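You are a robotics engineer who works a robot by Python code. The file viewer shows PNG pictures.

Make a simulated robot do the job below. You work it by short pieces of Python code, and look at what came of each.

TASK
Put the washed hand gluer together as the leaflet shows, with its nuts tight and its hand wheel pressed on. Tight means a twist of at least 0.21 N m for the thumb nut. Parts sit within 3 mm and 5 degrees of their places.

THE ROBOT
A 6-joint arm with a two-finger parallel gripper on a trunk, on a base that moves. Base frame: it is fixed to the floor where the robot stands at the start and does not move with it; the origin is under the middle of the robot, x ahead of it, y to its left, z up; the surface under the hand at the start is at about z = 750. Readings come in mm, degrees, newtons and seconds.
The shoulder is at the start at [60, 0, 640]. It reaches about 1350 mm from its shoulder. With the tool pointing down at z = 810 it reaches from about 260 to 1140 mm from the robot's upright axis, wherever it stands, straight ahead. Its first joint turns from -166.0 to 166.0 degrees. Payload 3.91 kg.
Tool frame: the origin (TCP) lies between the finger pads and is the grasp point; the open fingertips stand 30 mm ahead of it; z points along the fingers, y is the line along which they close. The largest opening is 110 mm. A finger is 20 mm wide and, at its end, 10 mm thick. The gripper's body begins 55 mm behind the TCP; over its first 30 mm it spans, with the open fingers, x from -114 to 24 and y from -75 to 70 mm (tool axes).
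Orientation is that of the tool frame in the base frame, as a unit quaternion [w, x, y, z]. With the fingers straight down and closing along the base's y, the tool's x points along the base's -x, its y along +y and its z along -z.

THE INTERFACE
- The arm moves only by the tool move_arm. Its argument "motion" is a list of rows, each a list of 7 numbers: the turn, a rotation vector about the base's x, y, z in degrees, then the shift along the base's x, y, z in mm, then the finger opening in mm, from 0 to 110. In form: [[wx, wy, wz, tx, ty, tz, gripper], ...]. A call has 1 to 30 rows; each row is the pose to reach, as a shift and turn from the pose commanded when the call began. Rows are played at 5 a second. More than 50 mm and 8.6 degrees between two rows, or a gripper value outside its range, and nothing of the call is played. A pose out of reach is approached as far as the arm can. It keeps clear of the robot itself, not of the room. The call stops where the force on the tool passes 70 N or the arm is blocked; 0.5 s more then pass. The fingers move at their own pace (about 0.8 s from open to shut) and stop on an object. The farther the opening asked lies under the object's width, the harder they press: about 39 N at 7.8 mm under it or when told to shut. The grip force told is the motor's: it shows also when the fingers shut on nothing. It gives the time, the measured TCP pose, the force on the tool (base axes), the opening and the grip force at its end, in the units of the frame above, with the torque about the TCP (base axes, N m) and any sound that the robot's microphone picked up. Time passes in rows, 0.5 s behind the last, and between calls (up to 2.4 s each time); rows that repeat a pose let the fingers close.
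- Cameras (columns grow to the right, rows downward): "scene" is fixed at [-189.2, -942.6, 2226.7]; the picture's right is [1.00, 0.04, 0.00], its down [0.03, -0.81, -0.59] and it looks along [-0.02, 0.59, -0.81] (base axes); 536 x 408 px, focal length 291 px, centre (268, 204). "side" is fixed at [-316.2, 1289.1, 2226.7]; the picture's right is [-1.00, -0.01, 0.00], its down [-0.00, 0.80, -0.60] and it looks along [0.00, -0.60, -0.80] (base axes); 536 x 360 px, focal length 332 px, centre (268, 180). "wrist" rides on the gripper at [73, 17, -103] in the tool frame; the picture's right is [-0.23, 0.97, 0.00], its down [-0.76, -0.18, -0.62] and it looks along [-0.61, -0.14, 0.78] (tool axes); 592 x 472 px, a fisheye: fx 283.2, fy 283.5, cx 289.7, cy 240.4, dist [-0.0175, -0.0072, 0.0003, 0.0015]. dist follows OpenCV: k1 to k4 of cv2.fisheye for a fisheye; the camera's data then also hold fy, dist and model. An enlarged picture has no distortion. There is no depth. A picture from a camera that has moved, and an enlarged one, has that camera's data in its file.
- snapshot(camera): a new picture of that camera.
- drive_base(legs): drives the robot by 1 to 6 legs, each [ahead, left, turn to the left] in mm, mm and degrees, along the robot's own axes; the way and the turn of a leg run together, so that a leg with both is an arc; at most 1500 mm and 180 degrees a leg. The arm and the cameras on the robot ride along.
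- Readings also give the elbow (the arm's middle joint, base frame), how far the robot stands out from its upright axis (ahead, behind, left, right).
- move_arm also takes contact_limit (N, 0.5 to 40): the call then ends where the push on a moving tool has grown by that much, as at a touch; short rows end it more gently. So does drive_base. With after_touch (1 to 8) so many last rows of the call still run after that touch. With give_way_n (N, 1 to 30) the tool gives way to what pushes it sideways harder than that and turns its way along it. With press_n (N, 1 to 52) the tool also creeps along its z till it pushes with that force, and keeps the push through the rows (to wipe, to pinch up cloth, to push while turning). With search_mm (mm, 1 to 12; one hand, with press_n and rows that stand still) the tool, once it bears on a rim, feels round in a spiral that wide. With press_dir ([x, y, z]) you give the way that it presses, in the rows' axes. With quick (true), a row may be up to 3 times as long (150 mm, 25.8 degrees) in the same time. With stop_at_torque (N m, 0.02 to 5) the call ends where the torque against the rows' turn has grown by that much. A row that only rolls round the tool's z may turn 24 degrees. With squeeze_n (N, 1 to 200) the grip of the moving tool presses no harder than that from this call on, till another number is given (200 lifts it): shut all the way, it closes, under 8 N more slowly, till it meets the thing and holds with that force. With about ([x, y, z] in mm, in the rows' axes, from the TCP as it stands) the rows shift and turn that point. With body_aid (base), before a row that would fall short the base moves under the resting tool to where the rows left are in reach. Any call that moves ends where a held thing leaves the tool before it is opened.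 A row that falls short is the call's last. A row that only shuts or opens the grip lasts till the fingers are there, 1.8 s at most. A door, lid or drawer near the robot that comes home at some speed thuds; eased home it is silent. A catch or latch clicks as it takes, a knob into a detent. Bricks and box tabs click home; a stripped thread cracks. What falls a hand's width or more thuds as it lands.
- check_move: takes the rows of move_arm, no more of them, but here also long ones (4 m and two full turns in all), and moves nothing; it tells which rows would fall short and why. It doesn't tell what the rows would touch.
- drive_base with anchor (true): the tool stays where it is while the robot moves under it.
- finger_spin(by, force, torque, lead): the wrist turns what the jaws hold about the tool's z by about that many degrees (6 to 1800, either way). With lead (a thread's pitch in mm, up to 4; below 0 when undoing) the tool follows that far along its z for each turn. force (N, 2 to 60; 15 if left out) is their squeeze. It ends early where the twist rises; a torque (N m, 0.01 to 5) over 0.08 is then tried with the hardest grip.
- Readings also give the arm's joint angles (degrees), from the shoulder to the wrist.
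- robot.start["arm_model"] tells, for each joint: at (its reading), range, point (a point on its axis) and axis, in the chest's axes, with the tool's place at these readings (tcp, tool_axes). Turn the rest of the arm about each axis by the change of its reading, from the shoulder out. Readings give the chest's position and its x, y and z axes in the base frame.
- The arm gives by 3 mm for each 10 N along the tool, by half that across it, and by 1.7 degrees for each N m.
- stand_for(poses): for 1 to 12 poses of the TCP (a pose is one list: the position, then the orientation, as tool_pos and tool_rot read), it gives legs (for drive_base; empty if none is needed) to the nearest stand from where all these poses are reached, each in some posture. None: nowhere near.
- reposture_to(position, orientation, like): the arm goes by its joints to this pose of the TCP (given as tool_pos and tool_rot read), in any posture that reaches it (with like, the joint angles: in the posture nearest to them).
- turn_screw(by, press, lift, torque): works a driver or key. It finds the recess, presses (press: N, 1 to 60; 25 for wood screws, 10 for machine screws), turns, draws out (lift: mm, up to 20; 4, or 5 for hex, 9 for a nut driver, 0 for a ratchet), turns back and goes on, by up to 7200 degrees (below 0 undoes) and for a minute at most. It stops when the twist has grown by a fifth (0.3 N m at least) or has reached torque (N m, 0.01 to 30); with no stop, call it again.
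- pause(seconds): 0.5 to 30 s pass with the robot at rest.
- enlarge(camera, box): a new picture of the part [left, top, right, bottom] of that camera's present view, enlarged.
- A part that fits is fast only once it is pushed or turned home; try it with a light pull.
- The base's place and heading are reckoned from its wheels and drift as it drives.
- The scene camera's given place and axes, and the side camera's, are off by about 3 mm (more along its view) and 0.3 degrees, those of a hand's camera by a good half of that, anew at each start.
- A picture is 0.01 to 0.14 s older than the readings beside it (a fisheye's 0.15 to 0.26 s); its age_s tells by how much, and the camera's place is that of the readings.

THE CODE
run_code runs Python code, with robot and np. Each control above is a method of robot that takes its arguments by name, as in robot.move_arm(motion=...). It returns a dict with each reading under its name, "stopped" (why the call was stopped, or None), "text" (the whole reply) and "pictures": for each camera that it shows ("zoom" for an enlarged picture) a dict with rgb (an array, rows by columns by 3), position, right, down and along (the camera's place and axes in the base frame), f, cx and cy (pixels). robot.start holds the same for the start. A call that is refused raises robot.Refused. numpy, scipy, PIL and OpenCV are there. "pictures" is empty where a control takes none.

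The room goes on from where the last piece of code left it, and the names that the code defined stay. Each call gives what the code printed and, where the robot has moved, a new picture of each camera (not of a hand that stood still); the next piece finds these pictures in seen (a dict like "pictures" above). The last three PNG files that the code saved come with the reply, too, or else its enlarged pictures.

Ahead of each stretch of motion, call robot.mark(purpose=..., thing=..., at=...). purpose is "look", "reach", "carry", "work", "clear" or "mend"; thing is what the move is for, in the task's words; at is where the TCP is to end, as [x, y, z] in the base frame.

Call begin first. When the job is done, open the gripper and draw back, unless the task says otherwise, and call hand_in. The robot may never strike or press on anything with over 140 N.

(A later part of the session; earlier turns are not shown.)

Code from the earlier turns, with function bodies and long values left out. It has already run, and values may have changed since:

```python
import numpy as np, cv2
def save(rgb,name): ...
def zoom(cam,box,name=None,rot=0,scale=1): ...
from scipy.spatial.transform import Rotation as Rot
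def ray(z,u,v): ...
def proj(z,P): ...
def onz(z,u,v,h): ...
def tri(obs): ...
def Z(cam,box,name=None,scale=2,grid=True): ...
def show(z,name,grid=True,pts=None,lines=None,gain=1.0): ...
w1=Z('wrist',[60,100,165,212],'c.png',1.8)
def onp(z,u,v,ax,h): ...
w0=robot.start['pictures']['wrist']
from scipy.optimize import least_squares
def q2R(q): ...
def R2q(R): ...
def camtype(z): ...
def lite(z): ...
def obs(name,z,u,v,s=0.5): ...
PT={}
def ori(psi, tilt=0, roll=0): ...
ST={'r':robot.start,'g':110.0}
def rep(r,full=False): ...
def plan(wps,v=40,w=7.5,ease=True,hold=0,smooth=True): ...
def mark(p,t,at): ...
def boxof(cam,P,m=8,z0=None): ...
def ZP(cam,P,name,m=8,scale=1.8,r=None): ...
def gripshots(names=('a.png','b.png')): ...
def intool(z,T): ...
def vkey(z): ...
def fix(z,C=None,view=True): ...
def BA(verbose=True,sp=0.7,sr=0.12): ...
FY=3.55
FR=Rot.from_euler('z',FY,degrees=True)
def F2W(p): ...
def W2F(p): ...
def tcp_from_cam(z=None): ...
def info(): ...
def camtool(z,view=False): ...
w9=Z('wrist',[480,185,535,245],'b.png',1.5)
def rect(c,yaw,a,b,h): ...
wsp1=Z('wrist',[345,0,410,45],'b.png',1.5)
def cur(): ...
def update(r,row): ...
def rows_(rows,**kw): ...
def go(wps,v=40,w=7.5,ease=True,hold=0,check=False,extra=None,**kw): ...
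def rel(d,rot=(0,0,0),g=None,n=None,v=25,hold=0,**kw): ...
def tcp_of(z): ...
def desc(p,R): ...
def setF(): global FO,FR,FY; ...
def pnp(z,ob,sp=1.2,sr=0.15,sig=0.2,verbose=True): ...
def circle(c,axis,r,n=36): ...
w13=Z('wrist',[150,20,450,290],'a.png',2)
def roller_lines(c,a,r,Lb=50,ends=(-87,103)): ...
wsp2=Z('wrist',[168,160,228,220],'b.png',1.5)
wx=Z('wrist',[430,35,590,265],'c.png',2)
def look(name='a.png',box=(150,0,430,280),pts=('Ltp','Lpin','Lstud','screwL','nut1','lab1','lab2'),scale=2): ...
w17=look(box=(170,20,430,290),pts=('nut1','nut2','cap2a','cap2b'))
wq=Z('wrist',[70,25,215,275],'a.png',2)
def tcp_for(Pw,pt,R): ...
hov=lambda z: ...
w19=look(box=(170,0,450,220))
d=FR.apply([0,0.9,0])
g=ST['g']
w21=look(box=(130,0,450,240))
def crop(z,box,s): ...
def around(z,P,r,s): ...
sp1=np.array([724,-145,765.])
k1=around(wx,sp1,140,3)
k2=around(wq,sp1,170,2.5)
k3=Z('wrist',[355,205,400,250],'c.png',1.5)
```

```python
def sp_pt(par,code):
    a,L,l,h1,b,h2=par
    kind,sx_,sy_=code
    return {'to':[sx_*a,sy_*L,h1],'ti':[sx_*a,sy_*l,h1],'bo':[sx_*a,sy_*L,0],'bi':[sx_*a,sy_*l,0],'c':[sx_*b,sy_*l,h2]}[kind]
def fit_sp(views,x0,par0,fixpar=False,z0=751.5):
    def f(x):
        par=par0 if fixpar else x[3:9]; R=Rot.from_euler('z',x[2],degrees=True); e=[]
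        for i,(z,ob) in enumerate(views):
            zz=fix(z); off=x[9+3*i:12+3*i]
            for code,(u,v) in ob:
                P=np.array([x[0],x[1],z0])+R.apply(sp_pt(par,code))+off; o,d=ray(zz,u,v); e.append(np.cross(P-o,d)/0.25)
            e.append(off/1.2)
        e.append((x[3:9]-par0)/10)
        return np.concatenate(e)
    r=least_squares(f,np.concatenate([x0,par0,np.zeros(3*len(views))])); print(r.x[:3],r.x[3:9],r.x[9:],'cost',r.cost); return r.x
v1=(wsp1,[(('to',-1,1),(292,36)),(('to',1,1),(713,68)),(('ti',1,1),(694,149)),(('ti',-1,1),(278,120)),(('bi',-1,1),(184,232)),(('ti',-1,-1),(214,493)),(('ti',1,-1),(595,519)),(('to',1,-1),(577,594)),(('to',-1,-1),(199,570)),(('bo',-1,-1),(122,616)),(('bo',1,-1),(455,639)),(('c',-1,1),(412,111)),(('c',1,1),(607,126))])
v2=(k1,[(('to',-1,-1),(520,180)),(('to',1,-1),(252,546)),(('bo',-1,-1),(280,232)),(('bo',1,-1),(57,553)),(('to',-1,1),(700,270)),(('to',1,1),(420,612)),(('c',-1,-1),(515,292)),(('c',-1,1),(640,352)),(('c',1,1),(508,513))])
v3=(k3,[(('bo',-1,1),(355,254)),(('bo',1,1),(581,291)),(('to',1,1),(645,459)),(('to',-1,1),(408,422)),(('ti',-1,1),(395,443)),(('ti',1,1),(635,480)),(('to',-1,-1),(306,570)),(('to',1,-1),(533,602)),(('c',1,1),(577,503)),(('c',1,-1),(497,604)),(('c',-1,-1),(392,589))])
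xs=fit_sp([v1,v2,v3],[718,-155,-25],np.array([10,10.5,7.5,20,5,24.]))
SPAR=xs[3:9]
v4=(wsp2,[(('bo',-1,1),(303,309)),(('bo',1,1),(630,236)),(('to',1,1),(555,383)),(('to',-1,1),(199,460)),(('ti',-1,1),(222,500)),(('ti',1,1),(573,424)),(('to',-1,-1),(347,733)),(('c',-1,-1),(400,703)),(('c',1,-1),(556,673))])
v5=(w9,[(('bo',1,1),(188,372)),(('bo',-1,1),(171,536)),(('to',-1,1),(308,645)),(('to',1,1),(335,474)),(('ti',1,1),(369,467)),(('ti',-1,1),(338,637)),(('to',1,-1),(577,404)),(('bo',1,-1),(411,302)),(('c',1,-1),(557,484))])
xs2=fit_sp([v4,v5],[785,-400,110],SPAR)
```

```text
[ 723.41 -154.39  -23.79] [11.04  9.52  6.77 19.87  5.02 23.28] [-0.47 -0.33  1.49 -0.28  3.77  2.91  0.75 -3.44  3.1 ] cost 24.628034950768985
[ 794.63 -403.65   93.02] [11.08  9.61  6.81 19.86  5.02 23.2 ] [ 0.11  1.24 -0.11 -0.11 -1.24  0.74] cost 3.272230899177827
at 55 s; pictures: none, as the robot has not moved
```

```python
xs=fit_sp([v1,v2,v3],[718,-155,-25],SPAR,True,z0=754.5)
xs2=fit_sp([v4,v5],[794,-403,93],SPAR,True,z0=754.5)
def sp_lines(c,R):
    a,L,l,h1,b,h2=SPAR; out=[]
    for s in (-1,1):
        for y in (L,l): out.append([[-a,s*y,3.25],[a,s*y,3.25],[a,s*y,23.2],[-a,s*y,23.2],[-a,s*y,3.25]])
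    for h in (0,26.5): out.append([[-b,-l,h],[b,-l,h],[b,l,h],[-b,l,h],[-b,-l,h]])
    return [np.array(c)+R.apply(np.array(o,float)) for o in out]
R1=ori(xs[2],-10); c1_=np.array([xs[0],xs[1],751.3])
g1_=c1_+Rot.from_euler('z',xs[2],degrees=True).apply([4.2,0,41.7]); print(g1_)
mark('clear','blade',[650,-26,918])
rows_([[0,0,0,0,0,0,18],[0,0,0,0,0,0,18],[0,0,0,0,0,14,18],[0,0,0,3,-2,48,22]])
wb=look('b.png',box=(130,0,450,260))
mark('reach','yellow block 1',g1_)
go([((700,-105,922),ori(-50,0),30),(g1_+[-1,3,85],R1,34),(g1_+[0,0,28],None,34)],v=[35,30,22])
w22=Z('wrist',[190,60,390,240],None,2)
show(fix(w22),'a.png',lines=sp_lines(c1_,Rot.from_euler('z',xs[2],degrees=True)))
```

```text
[ 723.18 -154.38  -23.79] [11.04  9.52  6.77 19.87  5.02 23.28] [-0.56 -0.39 -0.53 -0.12  2.89  0.83  0.68 -2.49  0.89] cost 15.547046753254927
[ 793.57 -402.46   93.11] [11.04  9.52  6.77 19.87  5.02 23.28] [ 0.27  0.94 -1.26 -0.27 -0.94 -0.82] cost 4.506472387027376
[ 727.02 -156.07  793.  ]
stop: None | t 56.8 pos [650.1 -26.  913.1] z [ 0.01 -0.21 -0.98] psi -86.4 F [-1.1, -0.4, -0.4] T [0.01, -0.03, 0.0] gap 21.5 gf 0.0 J [ -2.   0.   0. 107. -12.  73.  92.]
    ["joints allow a turn about the tool's z of: [80.0, -260.0]"]
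   meas-est [ 0.1  0.1 -2.7] [-0.07  0.21  0.03]
   est [650.3 -26.4 914.4] F [ 28.7   5.3 914.4]
{'Ltp': (107, 575), 'Lpin': (237, 568), 'Lstud': (389, 538), 'screwL': (259, 327), 'nut1': (770, 583), 'lab1': (265, 634), 'lab2': (308, 622)}
stop: None | t 59.9 pos [ 724.3 -156.1  822.9] z [-0.16  0.07 -0.98] psi -23.7 F [0.1, -0.7, 0.1] T [0.0, 0.0, 0.02] gap 34.0 gf 0.0 J [14. 14.  0. 99.  2. 76.  9.]
    ["joints allow a turn about the tool's z of: [160.0, -180.0]"]
   meas-est [-2.3 -0.2  1.8] [ 0.18 -0.13  0.11]
   est [ 726.2 -156.1  821.6] F [  96.5 -128.9  821.6]
at 60 s; pictures: scene, wrist, side, b.png, a.png
```

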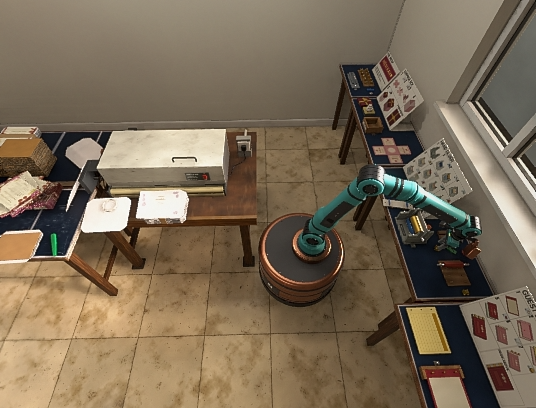

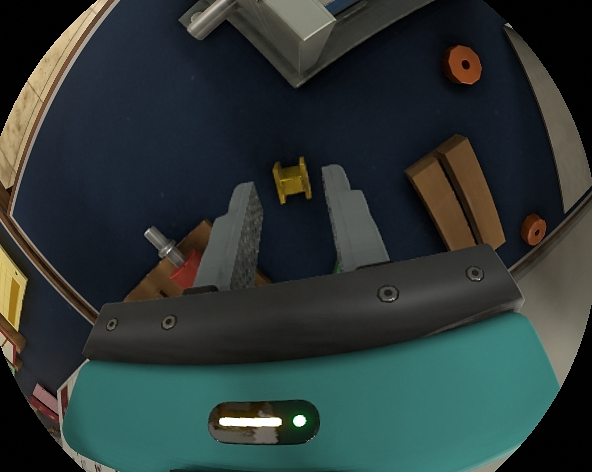

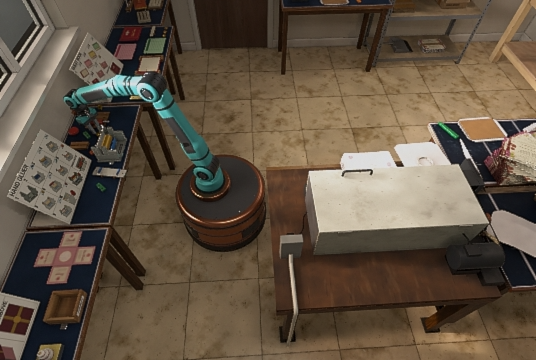

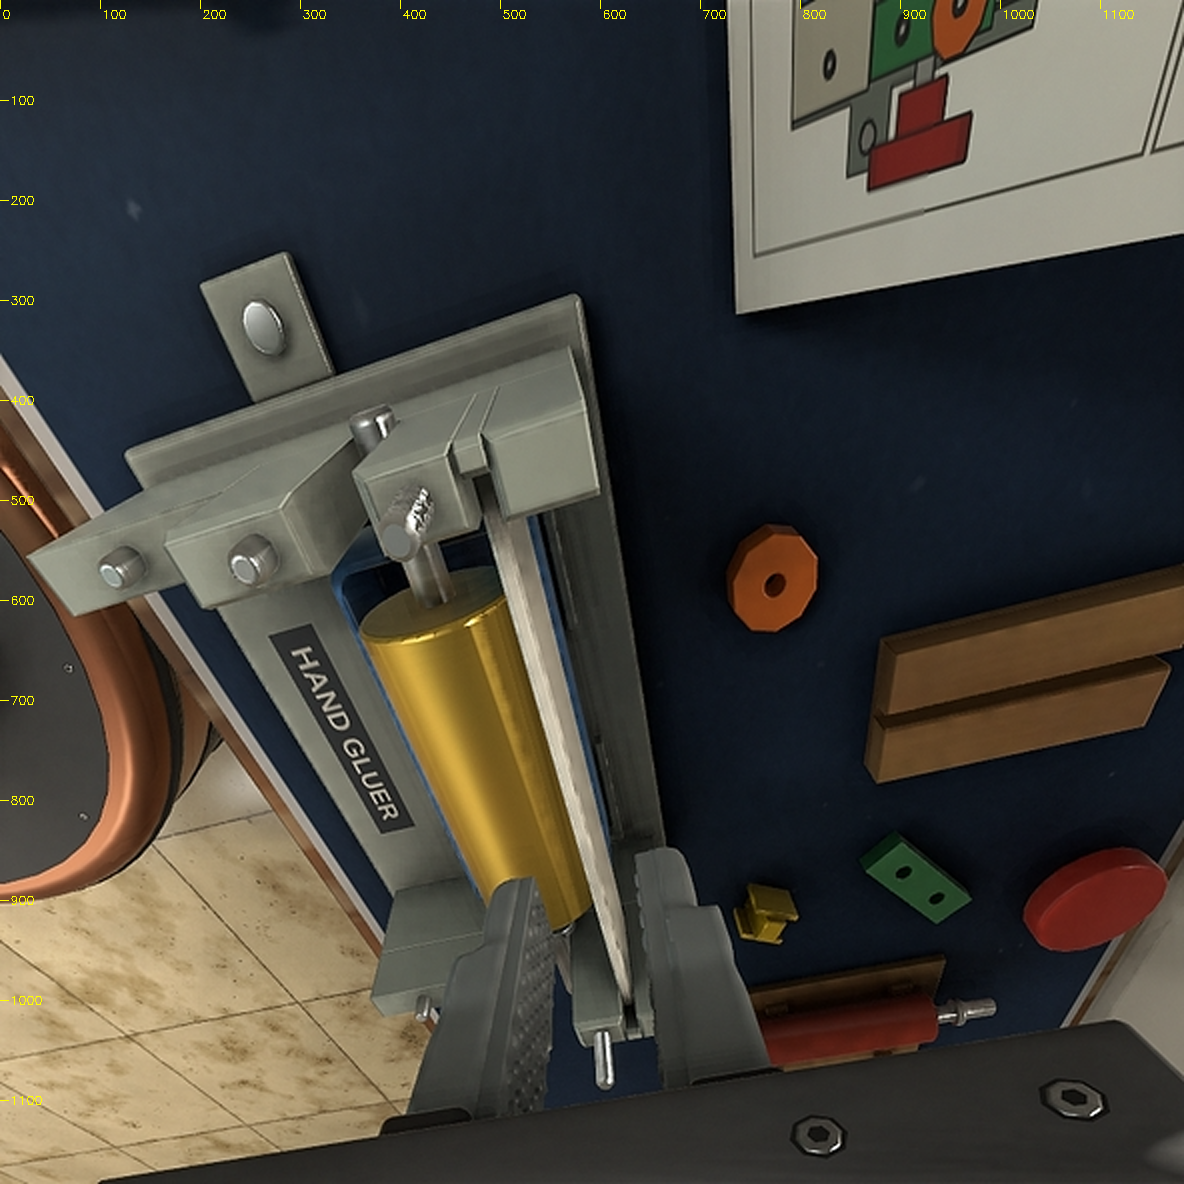

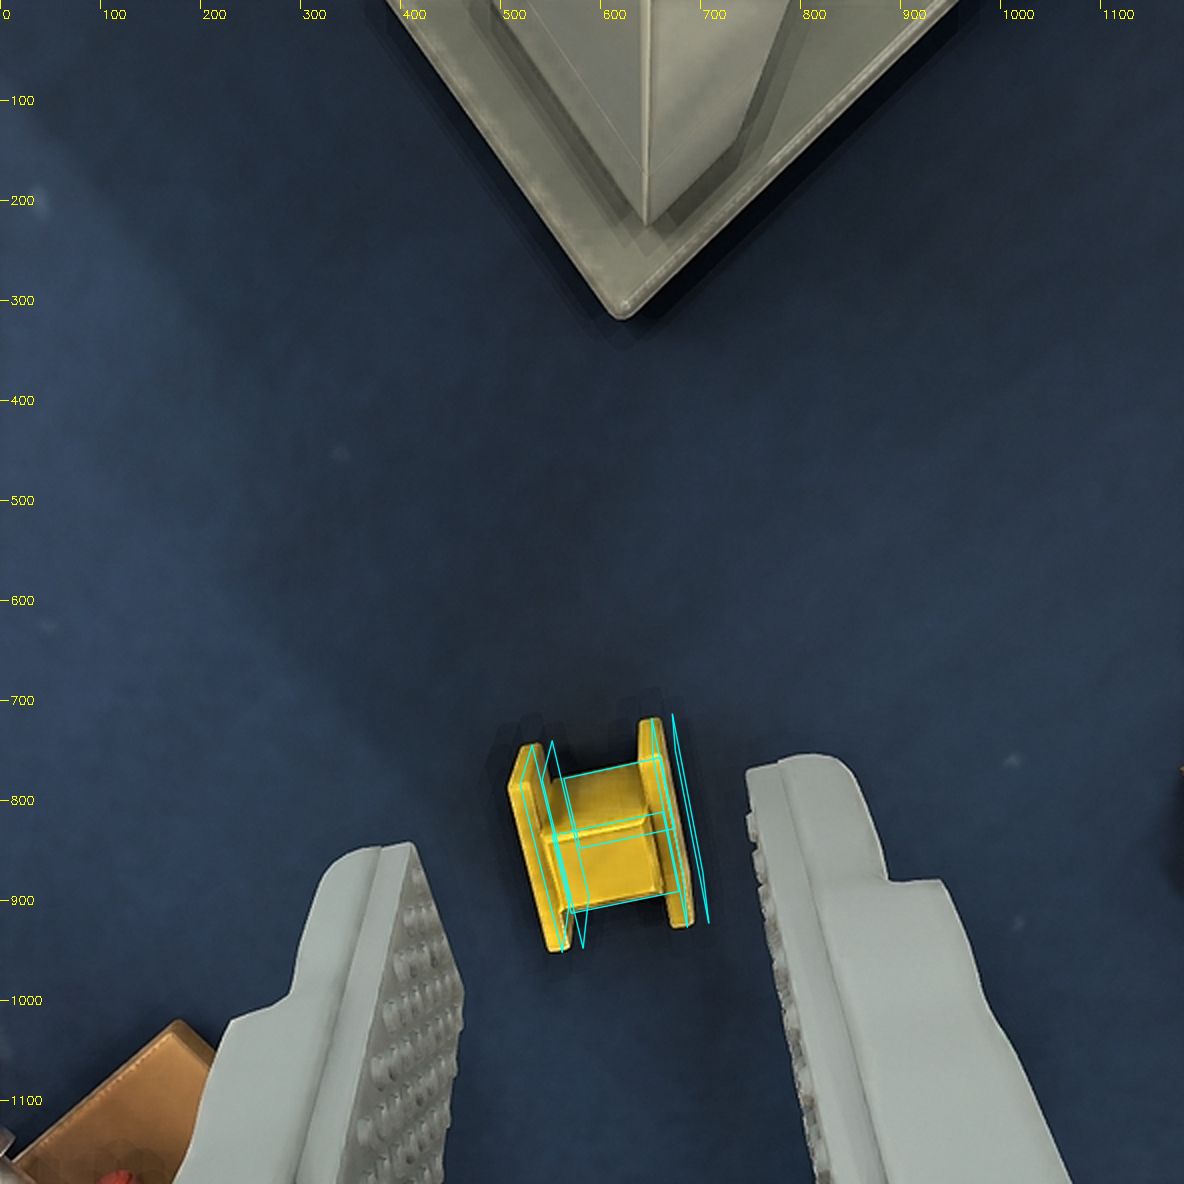

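```python
W=fix(w22); pT,RT=tcp_of(w22)
q=np.array([onz(W,u,v,774.5) for u,v in [(509,786),(547,950),(667,762),(694,924)]]); c=q.mean(0); print(q,c,desc(pT,RT))
dd=(q[1]-q[0]+q[3]-q[2]); print('yaw',np.degrees(np.arctan2(dd[1],dd[0])))
FC=np.array([-0.5,-0.5,0])  # middle between the fingers, in the fitted tool axes
tgt=np.array([c[0],c[1],751.3])+Rot.from_euler('z',-23.8,degrees=True).apply([4.2,0,42]); d=tgt-(pT+RT.apply(FC)); print(d)
gs=gripshots(('b.png','c.png'))
```

```text
[[ 708.69 -159.83  774.5 ]
 [ 728.13 -168.93  774.5 ]
 [ 717.53 -142.78  774.5 ]
 [ 736.23 -151.69  774.5 ]] [ 722.64 -155.81  774.5 ] W [ 725.1 -156.4  822.6] F [  95.3 -129.1  822.6] zF(deg) [-8.77  4.7 ] psiF -27.22
yaw -25.279006566793026
[  1.15  -0.45 -29.22]
at 60 s; pictures: b.png, c.png
```

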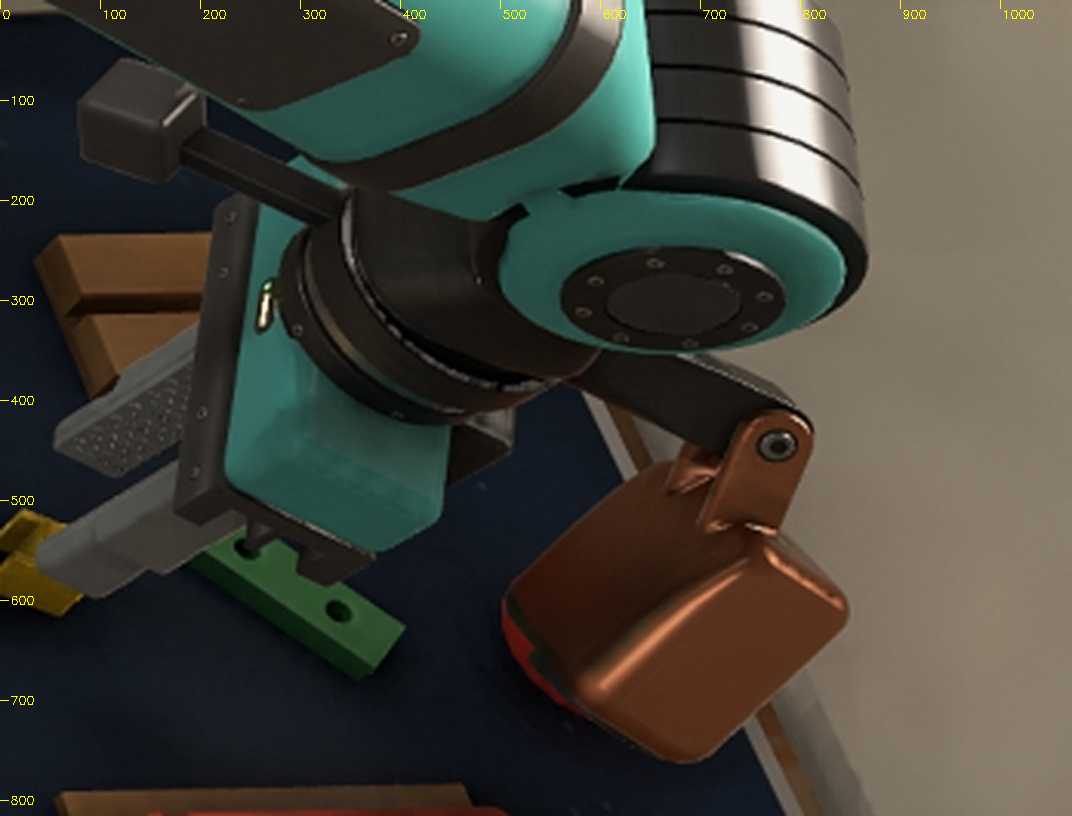

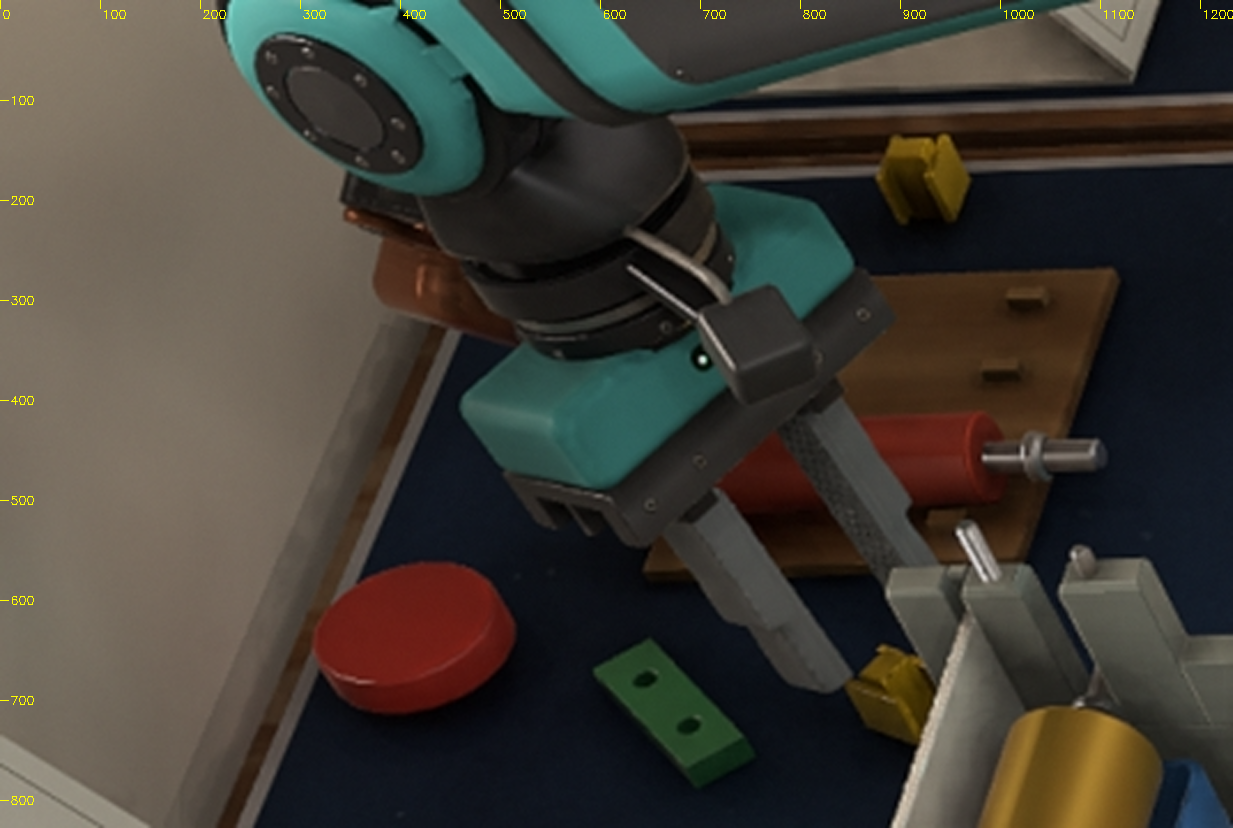

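```python
d=[0.8,-0.5,-29.2]
rows_([[0,0,-.3,.4,-.3,-14,32],[0,0,-.6,*d,28],[0,0,-.6,*d,27],[0,0,-.6,*d,8],[0,0,-.6,*d,8]],squeeze_n=25)
w23=Z('wrist',[235,120,345,230],'a.png',1.8)
```

```text
stop: None | t 61.8 pos [ 728.2 -157.   793.7] z [-0.16  0.07 -0.98] psi -24.2 F [-0.6, -0.7, 1.4] T [0.02, 0.01, -0.01] gap 18.0 gf 22.8 J [ 14.  16.   0. 100.   2.  73.  10.]
    ['mean force: [-0.08, -0.31, 0.6]', "joints allow a turn about the tool's z of: [160.0, -180.0]"]
   meas-est [ 1.1 -0.7  1.3] [-0.25 -0.01  0.16]
   est [ 727.3 -156.8  792.7] F [  97.5 -129.6  792.7]
at 62 s; pictures: scene, wrist, side, a.png
```

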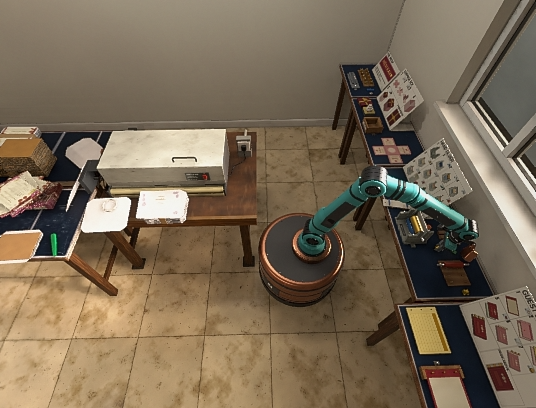

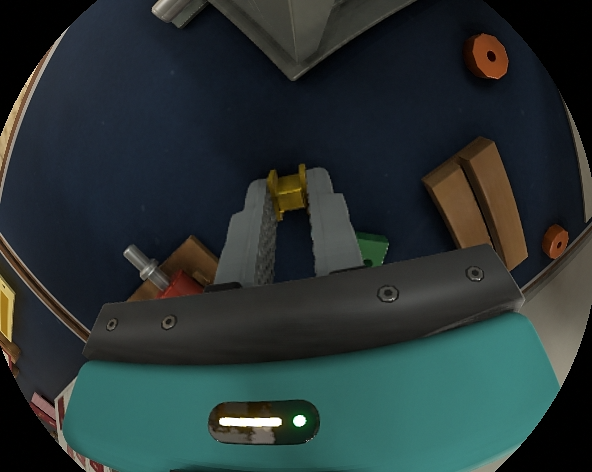

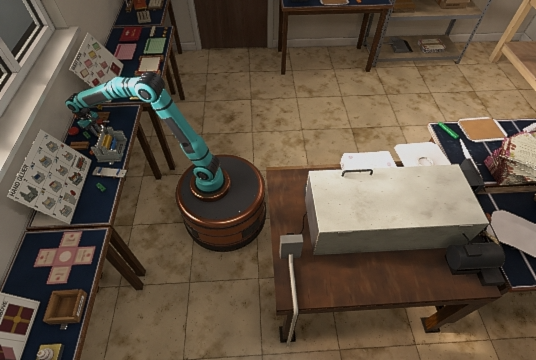

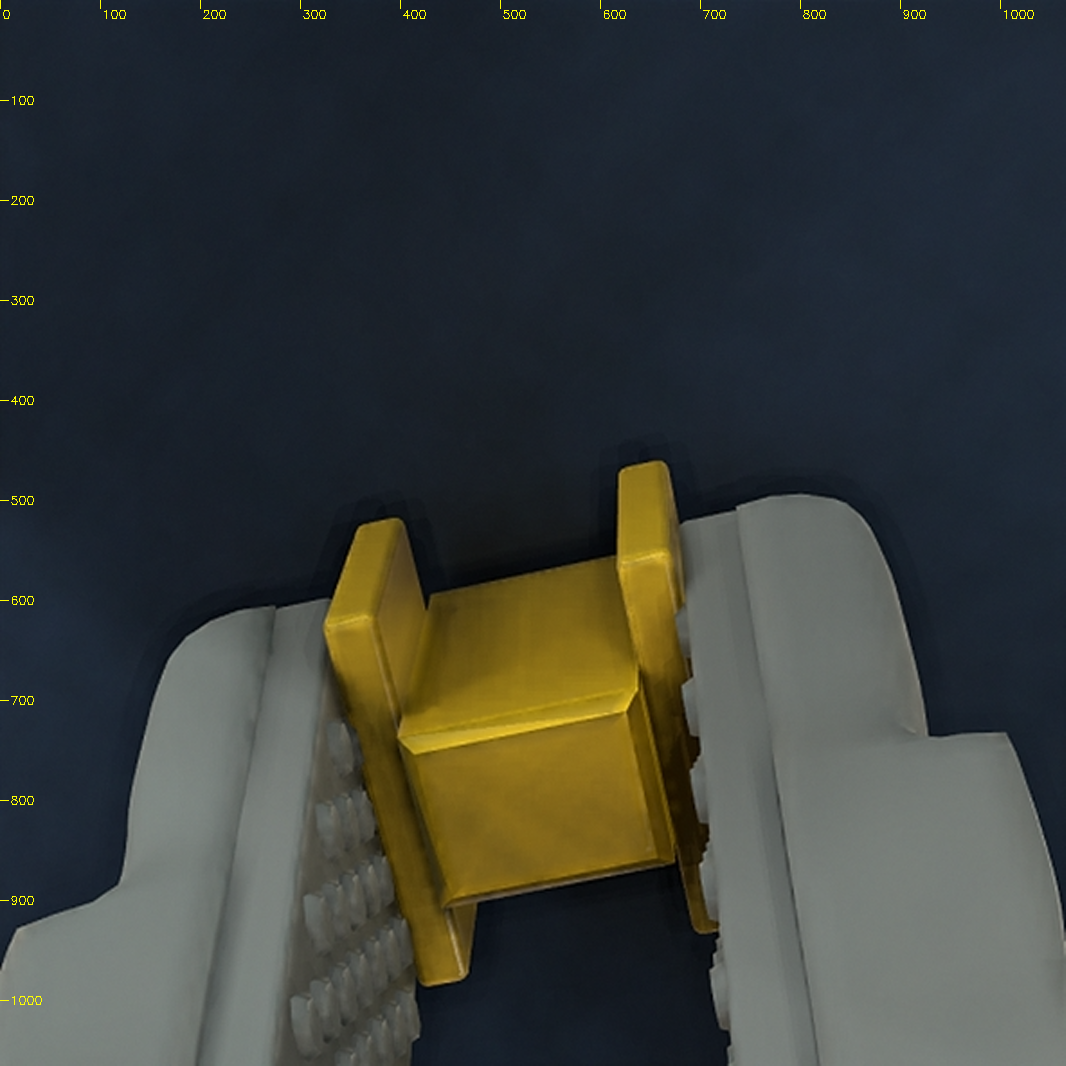

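```python
def fit_held_sp(z,ob,tcpz,tilt):
    C=camtool(z); Rt=ori(0,tilt)
    def f(x):
        R=Rt.inv()*Rot.from_euler('yz',x[3:5],degrees=True); e=[]
        for code,(u,v) in ob:
            P=x[:3]+R.apply(np.array(sp_pt(SPAR,code))+[0,0,3.25]); o,d=ray(C,u,v); e.append(np.cross(P-o,d)/0.2)
        e.append([(Rt.apply(x[:3])[2]-(751.3-tcpz))/0.8, x[3]/1.0, x[4]/1.0])
        return np.concatenate(e)
    r=least_squares(f,[0,0,42,0,0]); print('bottom centre in tool',r.x[:3],'pitch,yaw',r.x[3:],'level offset',Rt.apply(r.x[:3]),'cost',r.cost); return r.x[:3]
ob=[(('to',-1,-1),(325,624)),(('ti',-1,-1),(375,617)),(('bo',-1,-1),(360,523)),(('bi',-1,-1),(402,518)),(('ti',-1,1),(617,560)),(('to',-1,1),(672,550)),(('bi',-1,1),(620,467)),(('bo',-1,1),(666,461)),(('to',1,-1),(420,986)),(('ti',1,-1),(468,980)),(('ti',1,1),(695,934))]
sp_t=fit_held_sp(w23,ob,793.4,-10)
Rs=ori(FY,-10)
hs=lambda y,z: tcp_for(F2W([0,y,z]),sp_t,Rs)
mark('carry','yellow block 1',hs(-76,818))
p,R=cur()
go([(p+[0,0,50],None,None),((705,-145,915),ori(-12,-10),None),(hs(-76,897)+[30,-8,0],Rs,None),(hs(-76,893),None,None),(hs(-76,871),None,None)],v=[30,35,35,20,12])
w24=look(box=(170,90,400,260),pts=('Rtp','Rpin','Rstud','lab3','lab4'))
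```

```text
bottom centre in tool [-2.45 -0.19 42.19] pitch,yaw [ 0.24 -0.2 ] level offset [ -4.92  -0.19 -41.98] cost 2.4572049955734974
stop: None | t 64.6 pos [ 632.  -108.6  913.8] z [-0.17 -0.01 -0.99] psi 3.4 F [0.4, 0.5, 1.0] T [-0.02, 0.0, -0.02] gap 18.0 gf 22.9 J [ 10.   3.   0. 104.  -2.  83. -13.]
    ["joints allow a turn about the tool's z of: [180.0, -160.0]"]
   meas-est [ 0.3 -0.4  0.6] [ 0.01 -0.19 -0.03]
   est [ 631.7 -108.9  913.1] F [  5.  -75.9 913.1]
{'Rtp': (553, 202), 'Rpin': (613, 578), 'Rstud': (661, 827), 'lab3': (784, 187), 'lab4': (768, 84)}
at 65 s; pictures: scene, wrist, side, a.png
```

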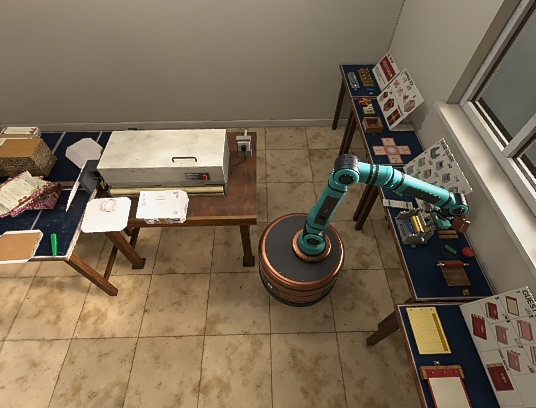

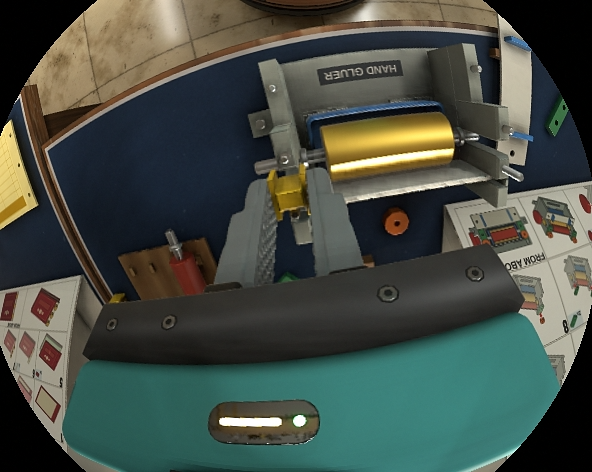

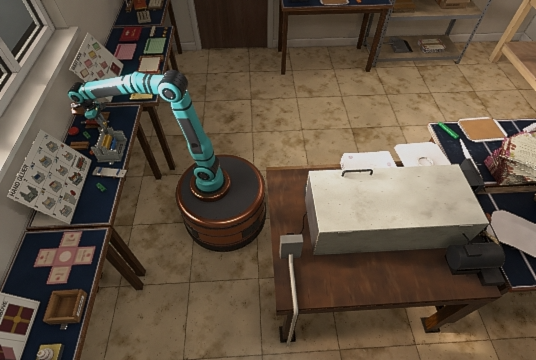

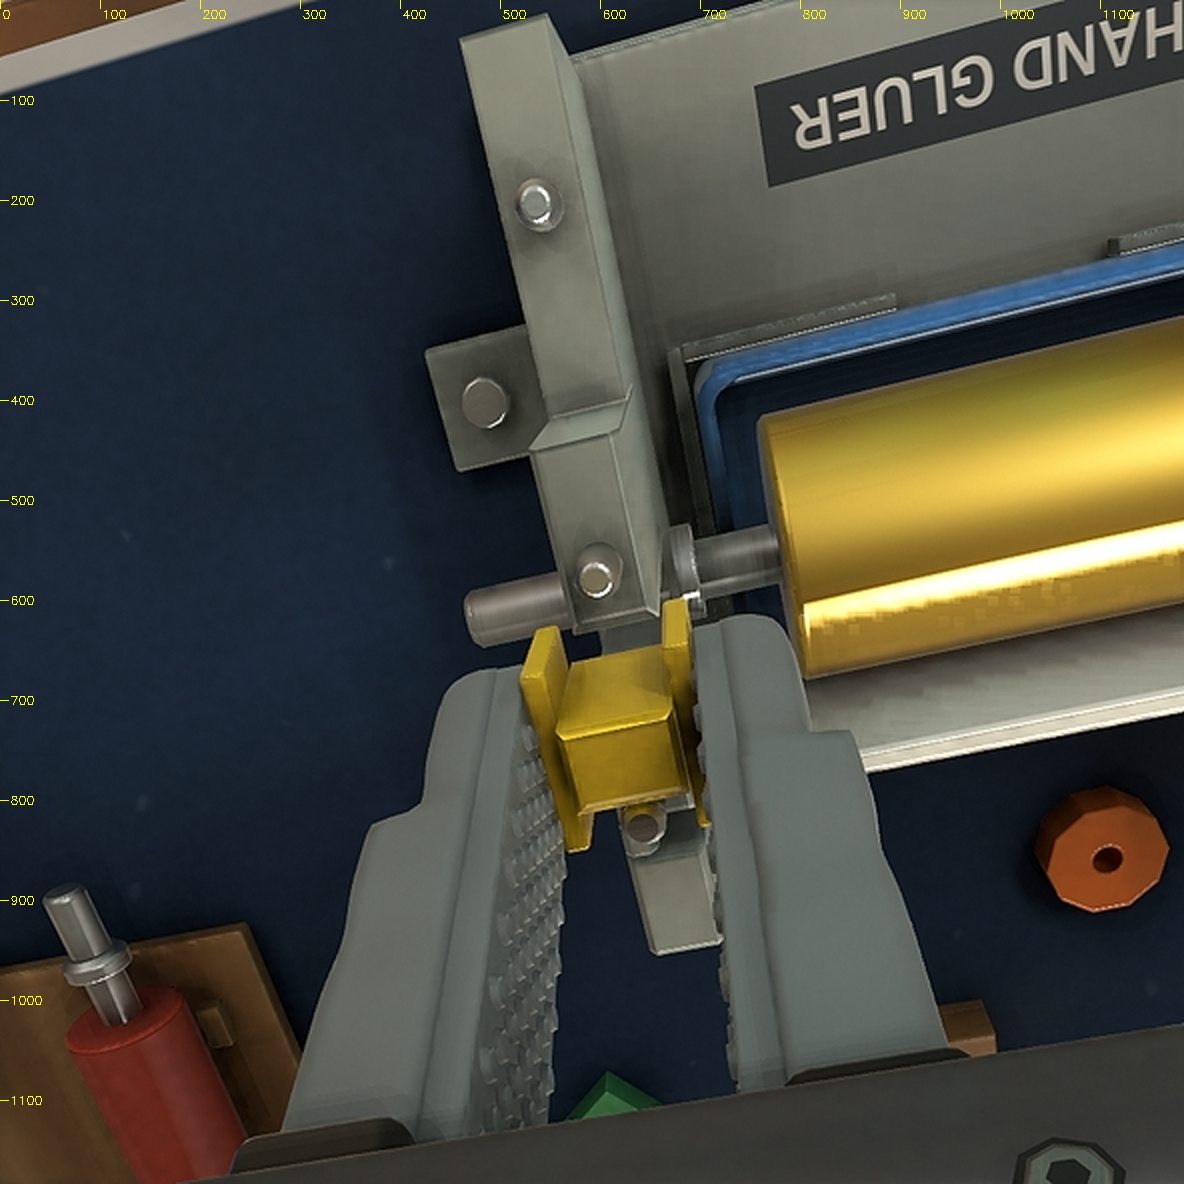

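```python
w25=look(box=(370,40,540,250),pts=('Ltp','Lpin','Lstud','lab1','lab2','nut1'))
```

```text
{'Ltp': (568, 677), 'Lpin': (640, 862), 'Lstud': (647, 994), 'lab1': (300, 722), 'lab2': (299, 772), 'nut1': (249, 1125)}
at 65 s; pictures: a.png
```

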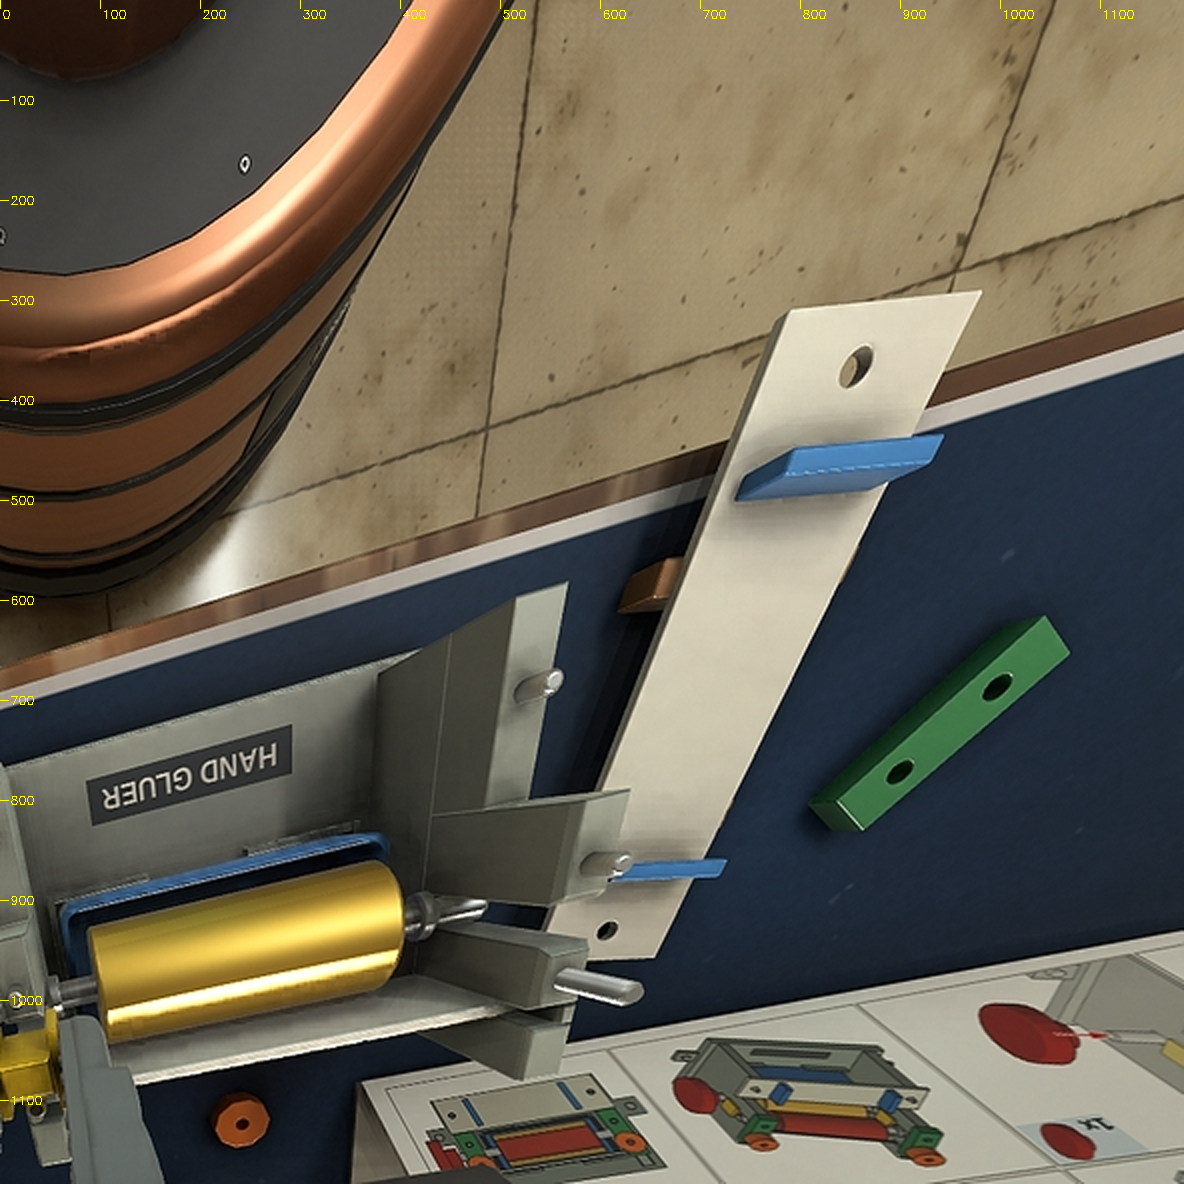

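```python
for n,(u,v) in {'Rtp':(536,201),'Rpin':(595,579),'Rstud':(643,828),'lab3':(769,187),'lab4':(754,86),'nut1':(1107,858),'redA':(62,893)}.items(): obs(n,w24,u,v,0.15 if n!='redA' else 0.8)
for n,(u,v) in {'Ltp':(555,681),'Lpin':(625,861),'Lstud':(634,993),'lab1':(292,725),'lab2':(292,772),'ftL':(607,930)}.items(): obs(n,w25,u,v,0.3)
obs('ftR',w25,857,366,0.3); obs('ftR',w1,1001,42,0.4)
obs('cap1a',w25,997,687,0.3); obs('cap1b',w25,901,772,0.3); obs('cap1a',w0,479/2,178/2,0.8); obs('cap1b',w0,466/2,208/2,0.8)
for n,(u,v) in {'Lpin':(122,580),'Lstud':(283,546),'screwL':(123,329),'nut1':(680,614),'lab1':(121,671),'lab2':(170,658),'lab3':(280,890),'lab4':(243,899),'cap2a':(831,946),'cap2b':(869,976),'Rtp':(290,1100)}.items(): obs(n,w19,u,v,0.3)
for n,(u,v) in {'nut2':(820,890),'cap2a':(76,653),'cap2b':(41,759)}.items(): obs(n,w17,u,v,0.3)
BA(sp=1.1,sr=0.15); setF()
pT,RT=tcp_of(w24); print(desc(pT,RT))
for n in ['Lpin','Lstud','Ltp','Rpin','Rstud','Rtp']: print(n,W2F(PT[n]).round(1))
sp_t=fit_held_sp(w23,ob,793.4,-10); print('block bottom in F',W2F(pT+RT.apply(sp_t)))
C=camtool(w13)
for u,v in [(371,824),(403,905),(700,754),(703,845)]: print('tip',onz(C,u,v,30).round(1))
```

```text
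Lpin [603.4  40.7 872.6] [0.2 0.1 0.6 0.  0.2 0.  0.4 0.1]
Lstud [632.5  42.4 884.3] [0.2 0.1 0.1 0.2 0.1 0.1 0.2 0.1]
Ltp [561.3  38.1 839.6] [0.1 0.4 0.2 0.2 0.1 0.  0.2]
Rpin [ 612.9 -111.1  872.4] [0.2 0.1 0.3 0.  0. ]
Rstud [ 642.  -109.3  884.3] [0.2 0.9 0.1 0.5 0.3 0.2]
Rtp [ 570.5 -113.6  839. ] [0.6 0.2 0.6 0.4 0.1 0.2]
cap1a [582.  247.7 761.7] [0.1 0.8]
cap1b [604.5 229.2 762.2] [0.  0.3]
cap2a [ 789.5 -145.9  762.8] [0.1 0.5 0.  0.2 0.1 0.1 0.1]
cap2b [ 810.1 -166.1  762.8] [0.2 0.1 0.1 0.1 0.1 0.1]
ftL [645.4 134.5 769.5] [0.3 0.1 0.1]
ftR [494.7 151.8 769.6] [0. 0.]
lab1 [550.8   1.4 762.1] [0.1 0.2 0.6 0.  0.2 0.5 0.1]
lab2 [566.6   2.1 761.9] [0.2 0.3 0.3 0.  0.1 0.3 0.3]
lab3 [571.6 -77.3 762.6] [0.1 0.1 0.6 0.3 0.1 0.4]
lab4 [555.9 -78.4 762.3] [0.2 0.1 0.1 0.3 0.1 0.1]
leafBL [682.4 466.8 756.8] [0.2 0.2]
leafBR [705.6  47.2 760. ] [0. 0.]
leafTL [ 830.6  477.4 1016.6] [0.2 0.2]
nut1 [719.  -12.9 763.9] [0.3 0.2 0.2 0.2 0.3 0.  0.  0.1 0.1]
nut2 [882.1   6.8 765.4] [0.2 0.2 0. ]
redA [ 688.2 -259.9  773.4] [0.1 0.2 1.2 0.3 0.  0.9]
ribLf [591.1 -16.1 767.4] [0.2 0.1 0.6]
ribLr [652.3 -12.1 767.7] [0.6 0.3 0.7]
ribRf [593.6 -56.6 766.8] [0.2 0.1 0.7]
ribRr [654.7 -52.8 767.5] [0.2 0.2]
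screwL [586.8  65.6 758.9] [0.3 0.3 0.2 0.  0.1 0.1]
yelA [ 692.4 -334.8  780.9] [0.3 0.1 1.1 0.3]
{'scene': array([-1.33, -0.06, -2.25, -0.11, -0.14, -0.09]), 'side': array([-0.17,  1.4 ,  1.32, -0.07,  0.15,  0.04]), 'wrist': array([-0.93,  1.76,  3.04, -0.22,  0.11, -0.02])} cost 41.78532956510432
(np.float64(532.9), np.float64(348.4), np.float64(1254.9)) [-0.85  0.38  0.2   0.01 -0.02 -0.02]
(np.float64(570.6), np.float64(88.6), np.float64(1110.9)) [ 0.48  0.73  0.06 -0.   -0.   -0.07]
(np.float64(624.0), np.float64(-42.2), np.float64(1070.6)) [ 0.71 -0.5   1.4  -0.01 -0.25  0.04]
(np.float64(634.0), np.float64(50.2), np.float64(940.0)) [-0.93 -0.63 -0.18  0.06  0.08  0.01]
(np.float64(633.3), np.float64(51.4), np.float64(920.0)) [ 0.2  -0.11  0.49 -0.14  0.08 -0.1 ]
(np.float64(652.0), np.float64(-225.1), np.float64(938.0)) [-0.09  0.1   0.09 -0.01 -0.01 -0.  ]
(np.float64(576.5), np.float64(-95.9), np.float64(1027.8)) [ 0.45  0.21 -0.87 -0.07  0.14  0.02]
(np.float64(660.5), np.float64(68.8), np.float64(1021.1)) [-0.8   0.39 -0.58  0.01 -0.    0.07]
(np.float64(712.3), np.float64(-49.6), np.float64(933.1)) [ 0.37  0.13  0.02 -0.01  0.03  0.03]
[622.7  -34.34   0.  ] 3.545013062303651
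W [ 631.9 -109.   914.3] F [  4.6 -75.1 914.3] zF(deg) [-9.71  0.04] psiF 0.05
Lpin [-14.6  76.  872.6]
Lstud [ 14.6  76.  884.3]
Ltp [-56.8  76.  839.6]
Rpin [-14.5 -76.1 872.4]
Rstud [ 14.6 -76.  884.3]
Rtp [-57.  -75.9 839. ]
bottom centre in tool [-3.12  0.21 42.54] pitch,yaw [ 0.15 -0.23] level offset [ -4.31   0.21 -42.43] cost 2.5485359227706246
block bottom in F [  0.45 -74.9  871.87]
tip [  9.1 -32.6  30. ]
tip [-11.  -32.9  30. ]
tip [ 8.9 33.1 30. ]
tip [-10.9  32.   30. ]
at 65 s; pictures: none, as the robot has not moved
```

```python
FC=np.array([-1.0,0,0])
d=FR.apply([-0.4,-1.1,0]); g=ST['g']
r=rows_([[0,0,0,d[0],d[1],-2,g]]+[[0,0,0,d[0],d[1],-k,g] for k in (5,8,11,14,18,23,28,33,38,43,47,50,53,56,59)],contact_limit=7)
w26=look(box=(170,60,400,260),pts=('Rtp','Rpin','Rstud','lab3','lab4'))
```

```text
stop: stopped in row 16: the force on the tool changed by as much as was asked; the commanded pose now lies on the row's line, as far along as the tool got | t 68.6 pos [ 631.5 -109.9  857.9] z [-0.17 -0.01 -0.99] psi 3.6 F [0.8, -2.1, 1.5] T [-0.06, 0.0, 0.02] gap 18.0 gf 23.2 J [ 10.   4.   0. 108.  -2.  77. -13.]
    ["joints allow a turn about the tool's z of: [180.0, -160.0]", "stopped in row 16: the force on the tool changed by as much as was asked; the commanded pose now lies on the row's line, as far along as the tool got"]
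   est [ 631.9 -110.6  858. ] F [  4.5 -76.7 858. ]
{'Rtp': (508, 294), 'Rpin': (587, 817), 'Rstud': (654, 1155), 'lab3': (804, 285), 'lab4': (787, 161)}
at 69 s; pictures: scene, wrist, side, a.png
```

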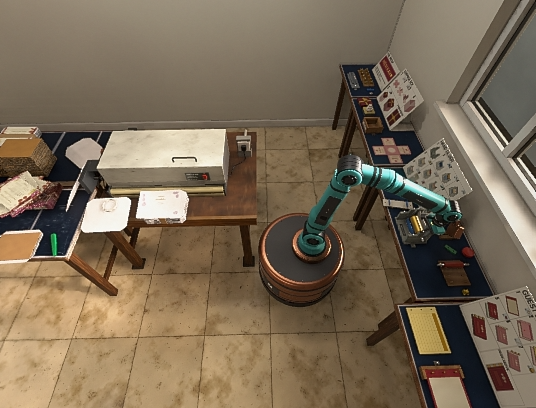

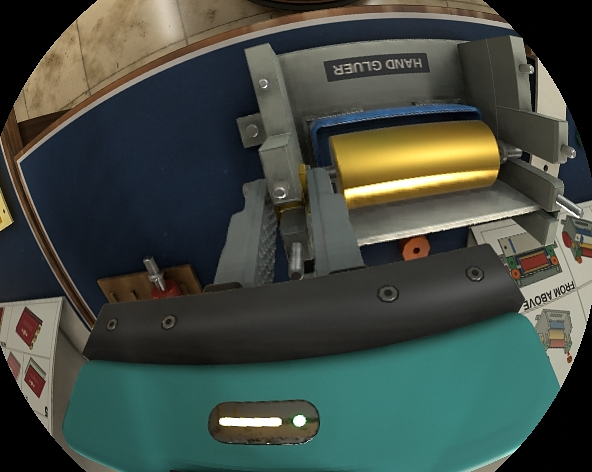

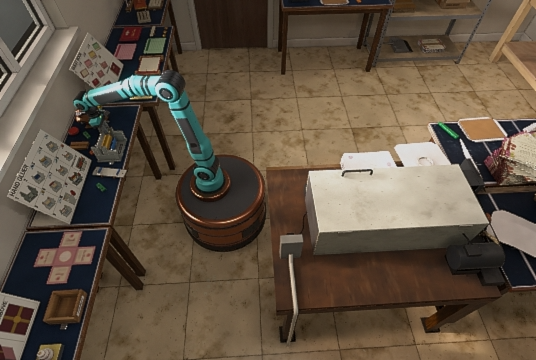

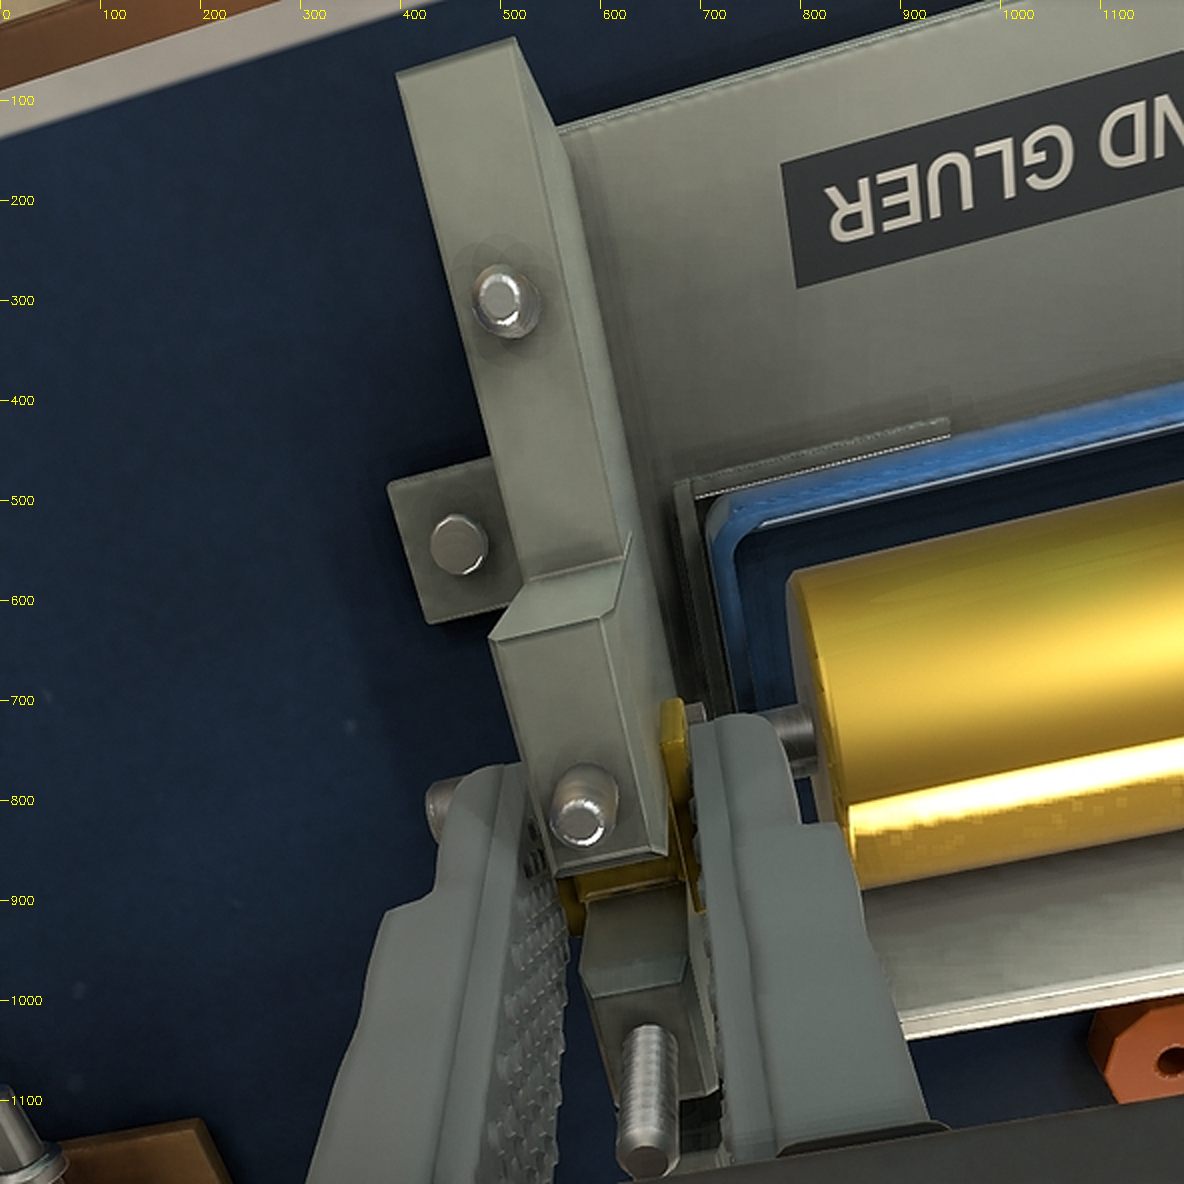

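```python
c2_=np.array([794.2,-403.2,750.0]); y2=93.1; R2=ori(y2,-10)
g2_=c2_+Rot.from_euler('z',y2,degrees=True).apply([4.2,0,42])
mark('clear','yellow block 1',[632,-111,925])
rows_([[0,0,0,0,0,0,27],[0,0,0,0,0,0,27],[0,0,0,0,0,14,27],[0,0,0,0,0,42,27],[0,0,0,0,-6,66,28]])
wb=look('b.png',box=(170,60,400,260),pts=('Rtp','Rpin','Rstud','lab3','lab4'))
mark('reach','yellow block 2',g2_)
go([((700,-240,915),ori(45,-10),32),(g2_+[-12,22,90],ori(88,-10),34),(g2_+[0,0,55],R2,34),(g2_+[0,0,28],None,34)],v=[40,40,25,18])
w27=Z('wrist',[190,60,390,240],None,2)
show(fix(w27),'a.png',lines=sp_lines(c2_,Rot.from_euler('z',y2,degrees=True)))
```

```text
stop: None | t 70.4 pos [ 631.5 -114.6  922.6] z [-0.17 -0.01 -0.99] psi 3.6 F [-0.9, 0.5, 0.2] T [0.0, 0.0, -0.01] gap 28.0 gf 0.0 J [ 10.   3.   0. 103.  -2.  84. -14.]
    ["joints allow a turn about the tool's z of: [180.0, -150.0]"]
   meas-est [-0.1  2.  -1.6] [0.12 0.19 0.03]
   est [ 631.9 -115.7  923.2] F [  4.1 -81.7 923.2]
{'Rtp': (585, 320), 'Rpin': (641, 659), 'Rstud': (683, 884), 'lab3': (787, 309), 'lab4': (774, 216)}
stop: None | t 74.8 pos [ 792.3 -398.9  818.9] z [ 0.01 -0.17 -0.98] psi 93.1 F [-0.9, 0.9, 0.0] T [-0.01, 0.02, 0.0] gap 33.8 gf 0.1 J [  26.   24.    0.   86.   -9.   65. -116.]
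    ["joints allow a turn about the tool's z of: [280.0, -50.0]"]
   meas-est [-1.9  0.7 -1. ] [-0.03  0.   -0.02]
   est [ 793.3 -398.8  819.7] F [ 147.8 -374.3  819.7]
at 75 s; pictures: scene, wrist, side, b.png, a.png
```

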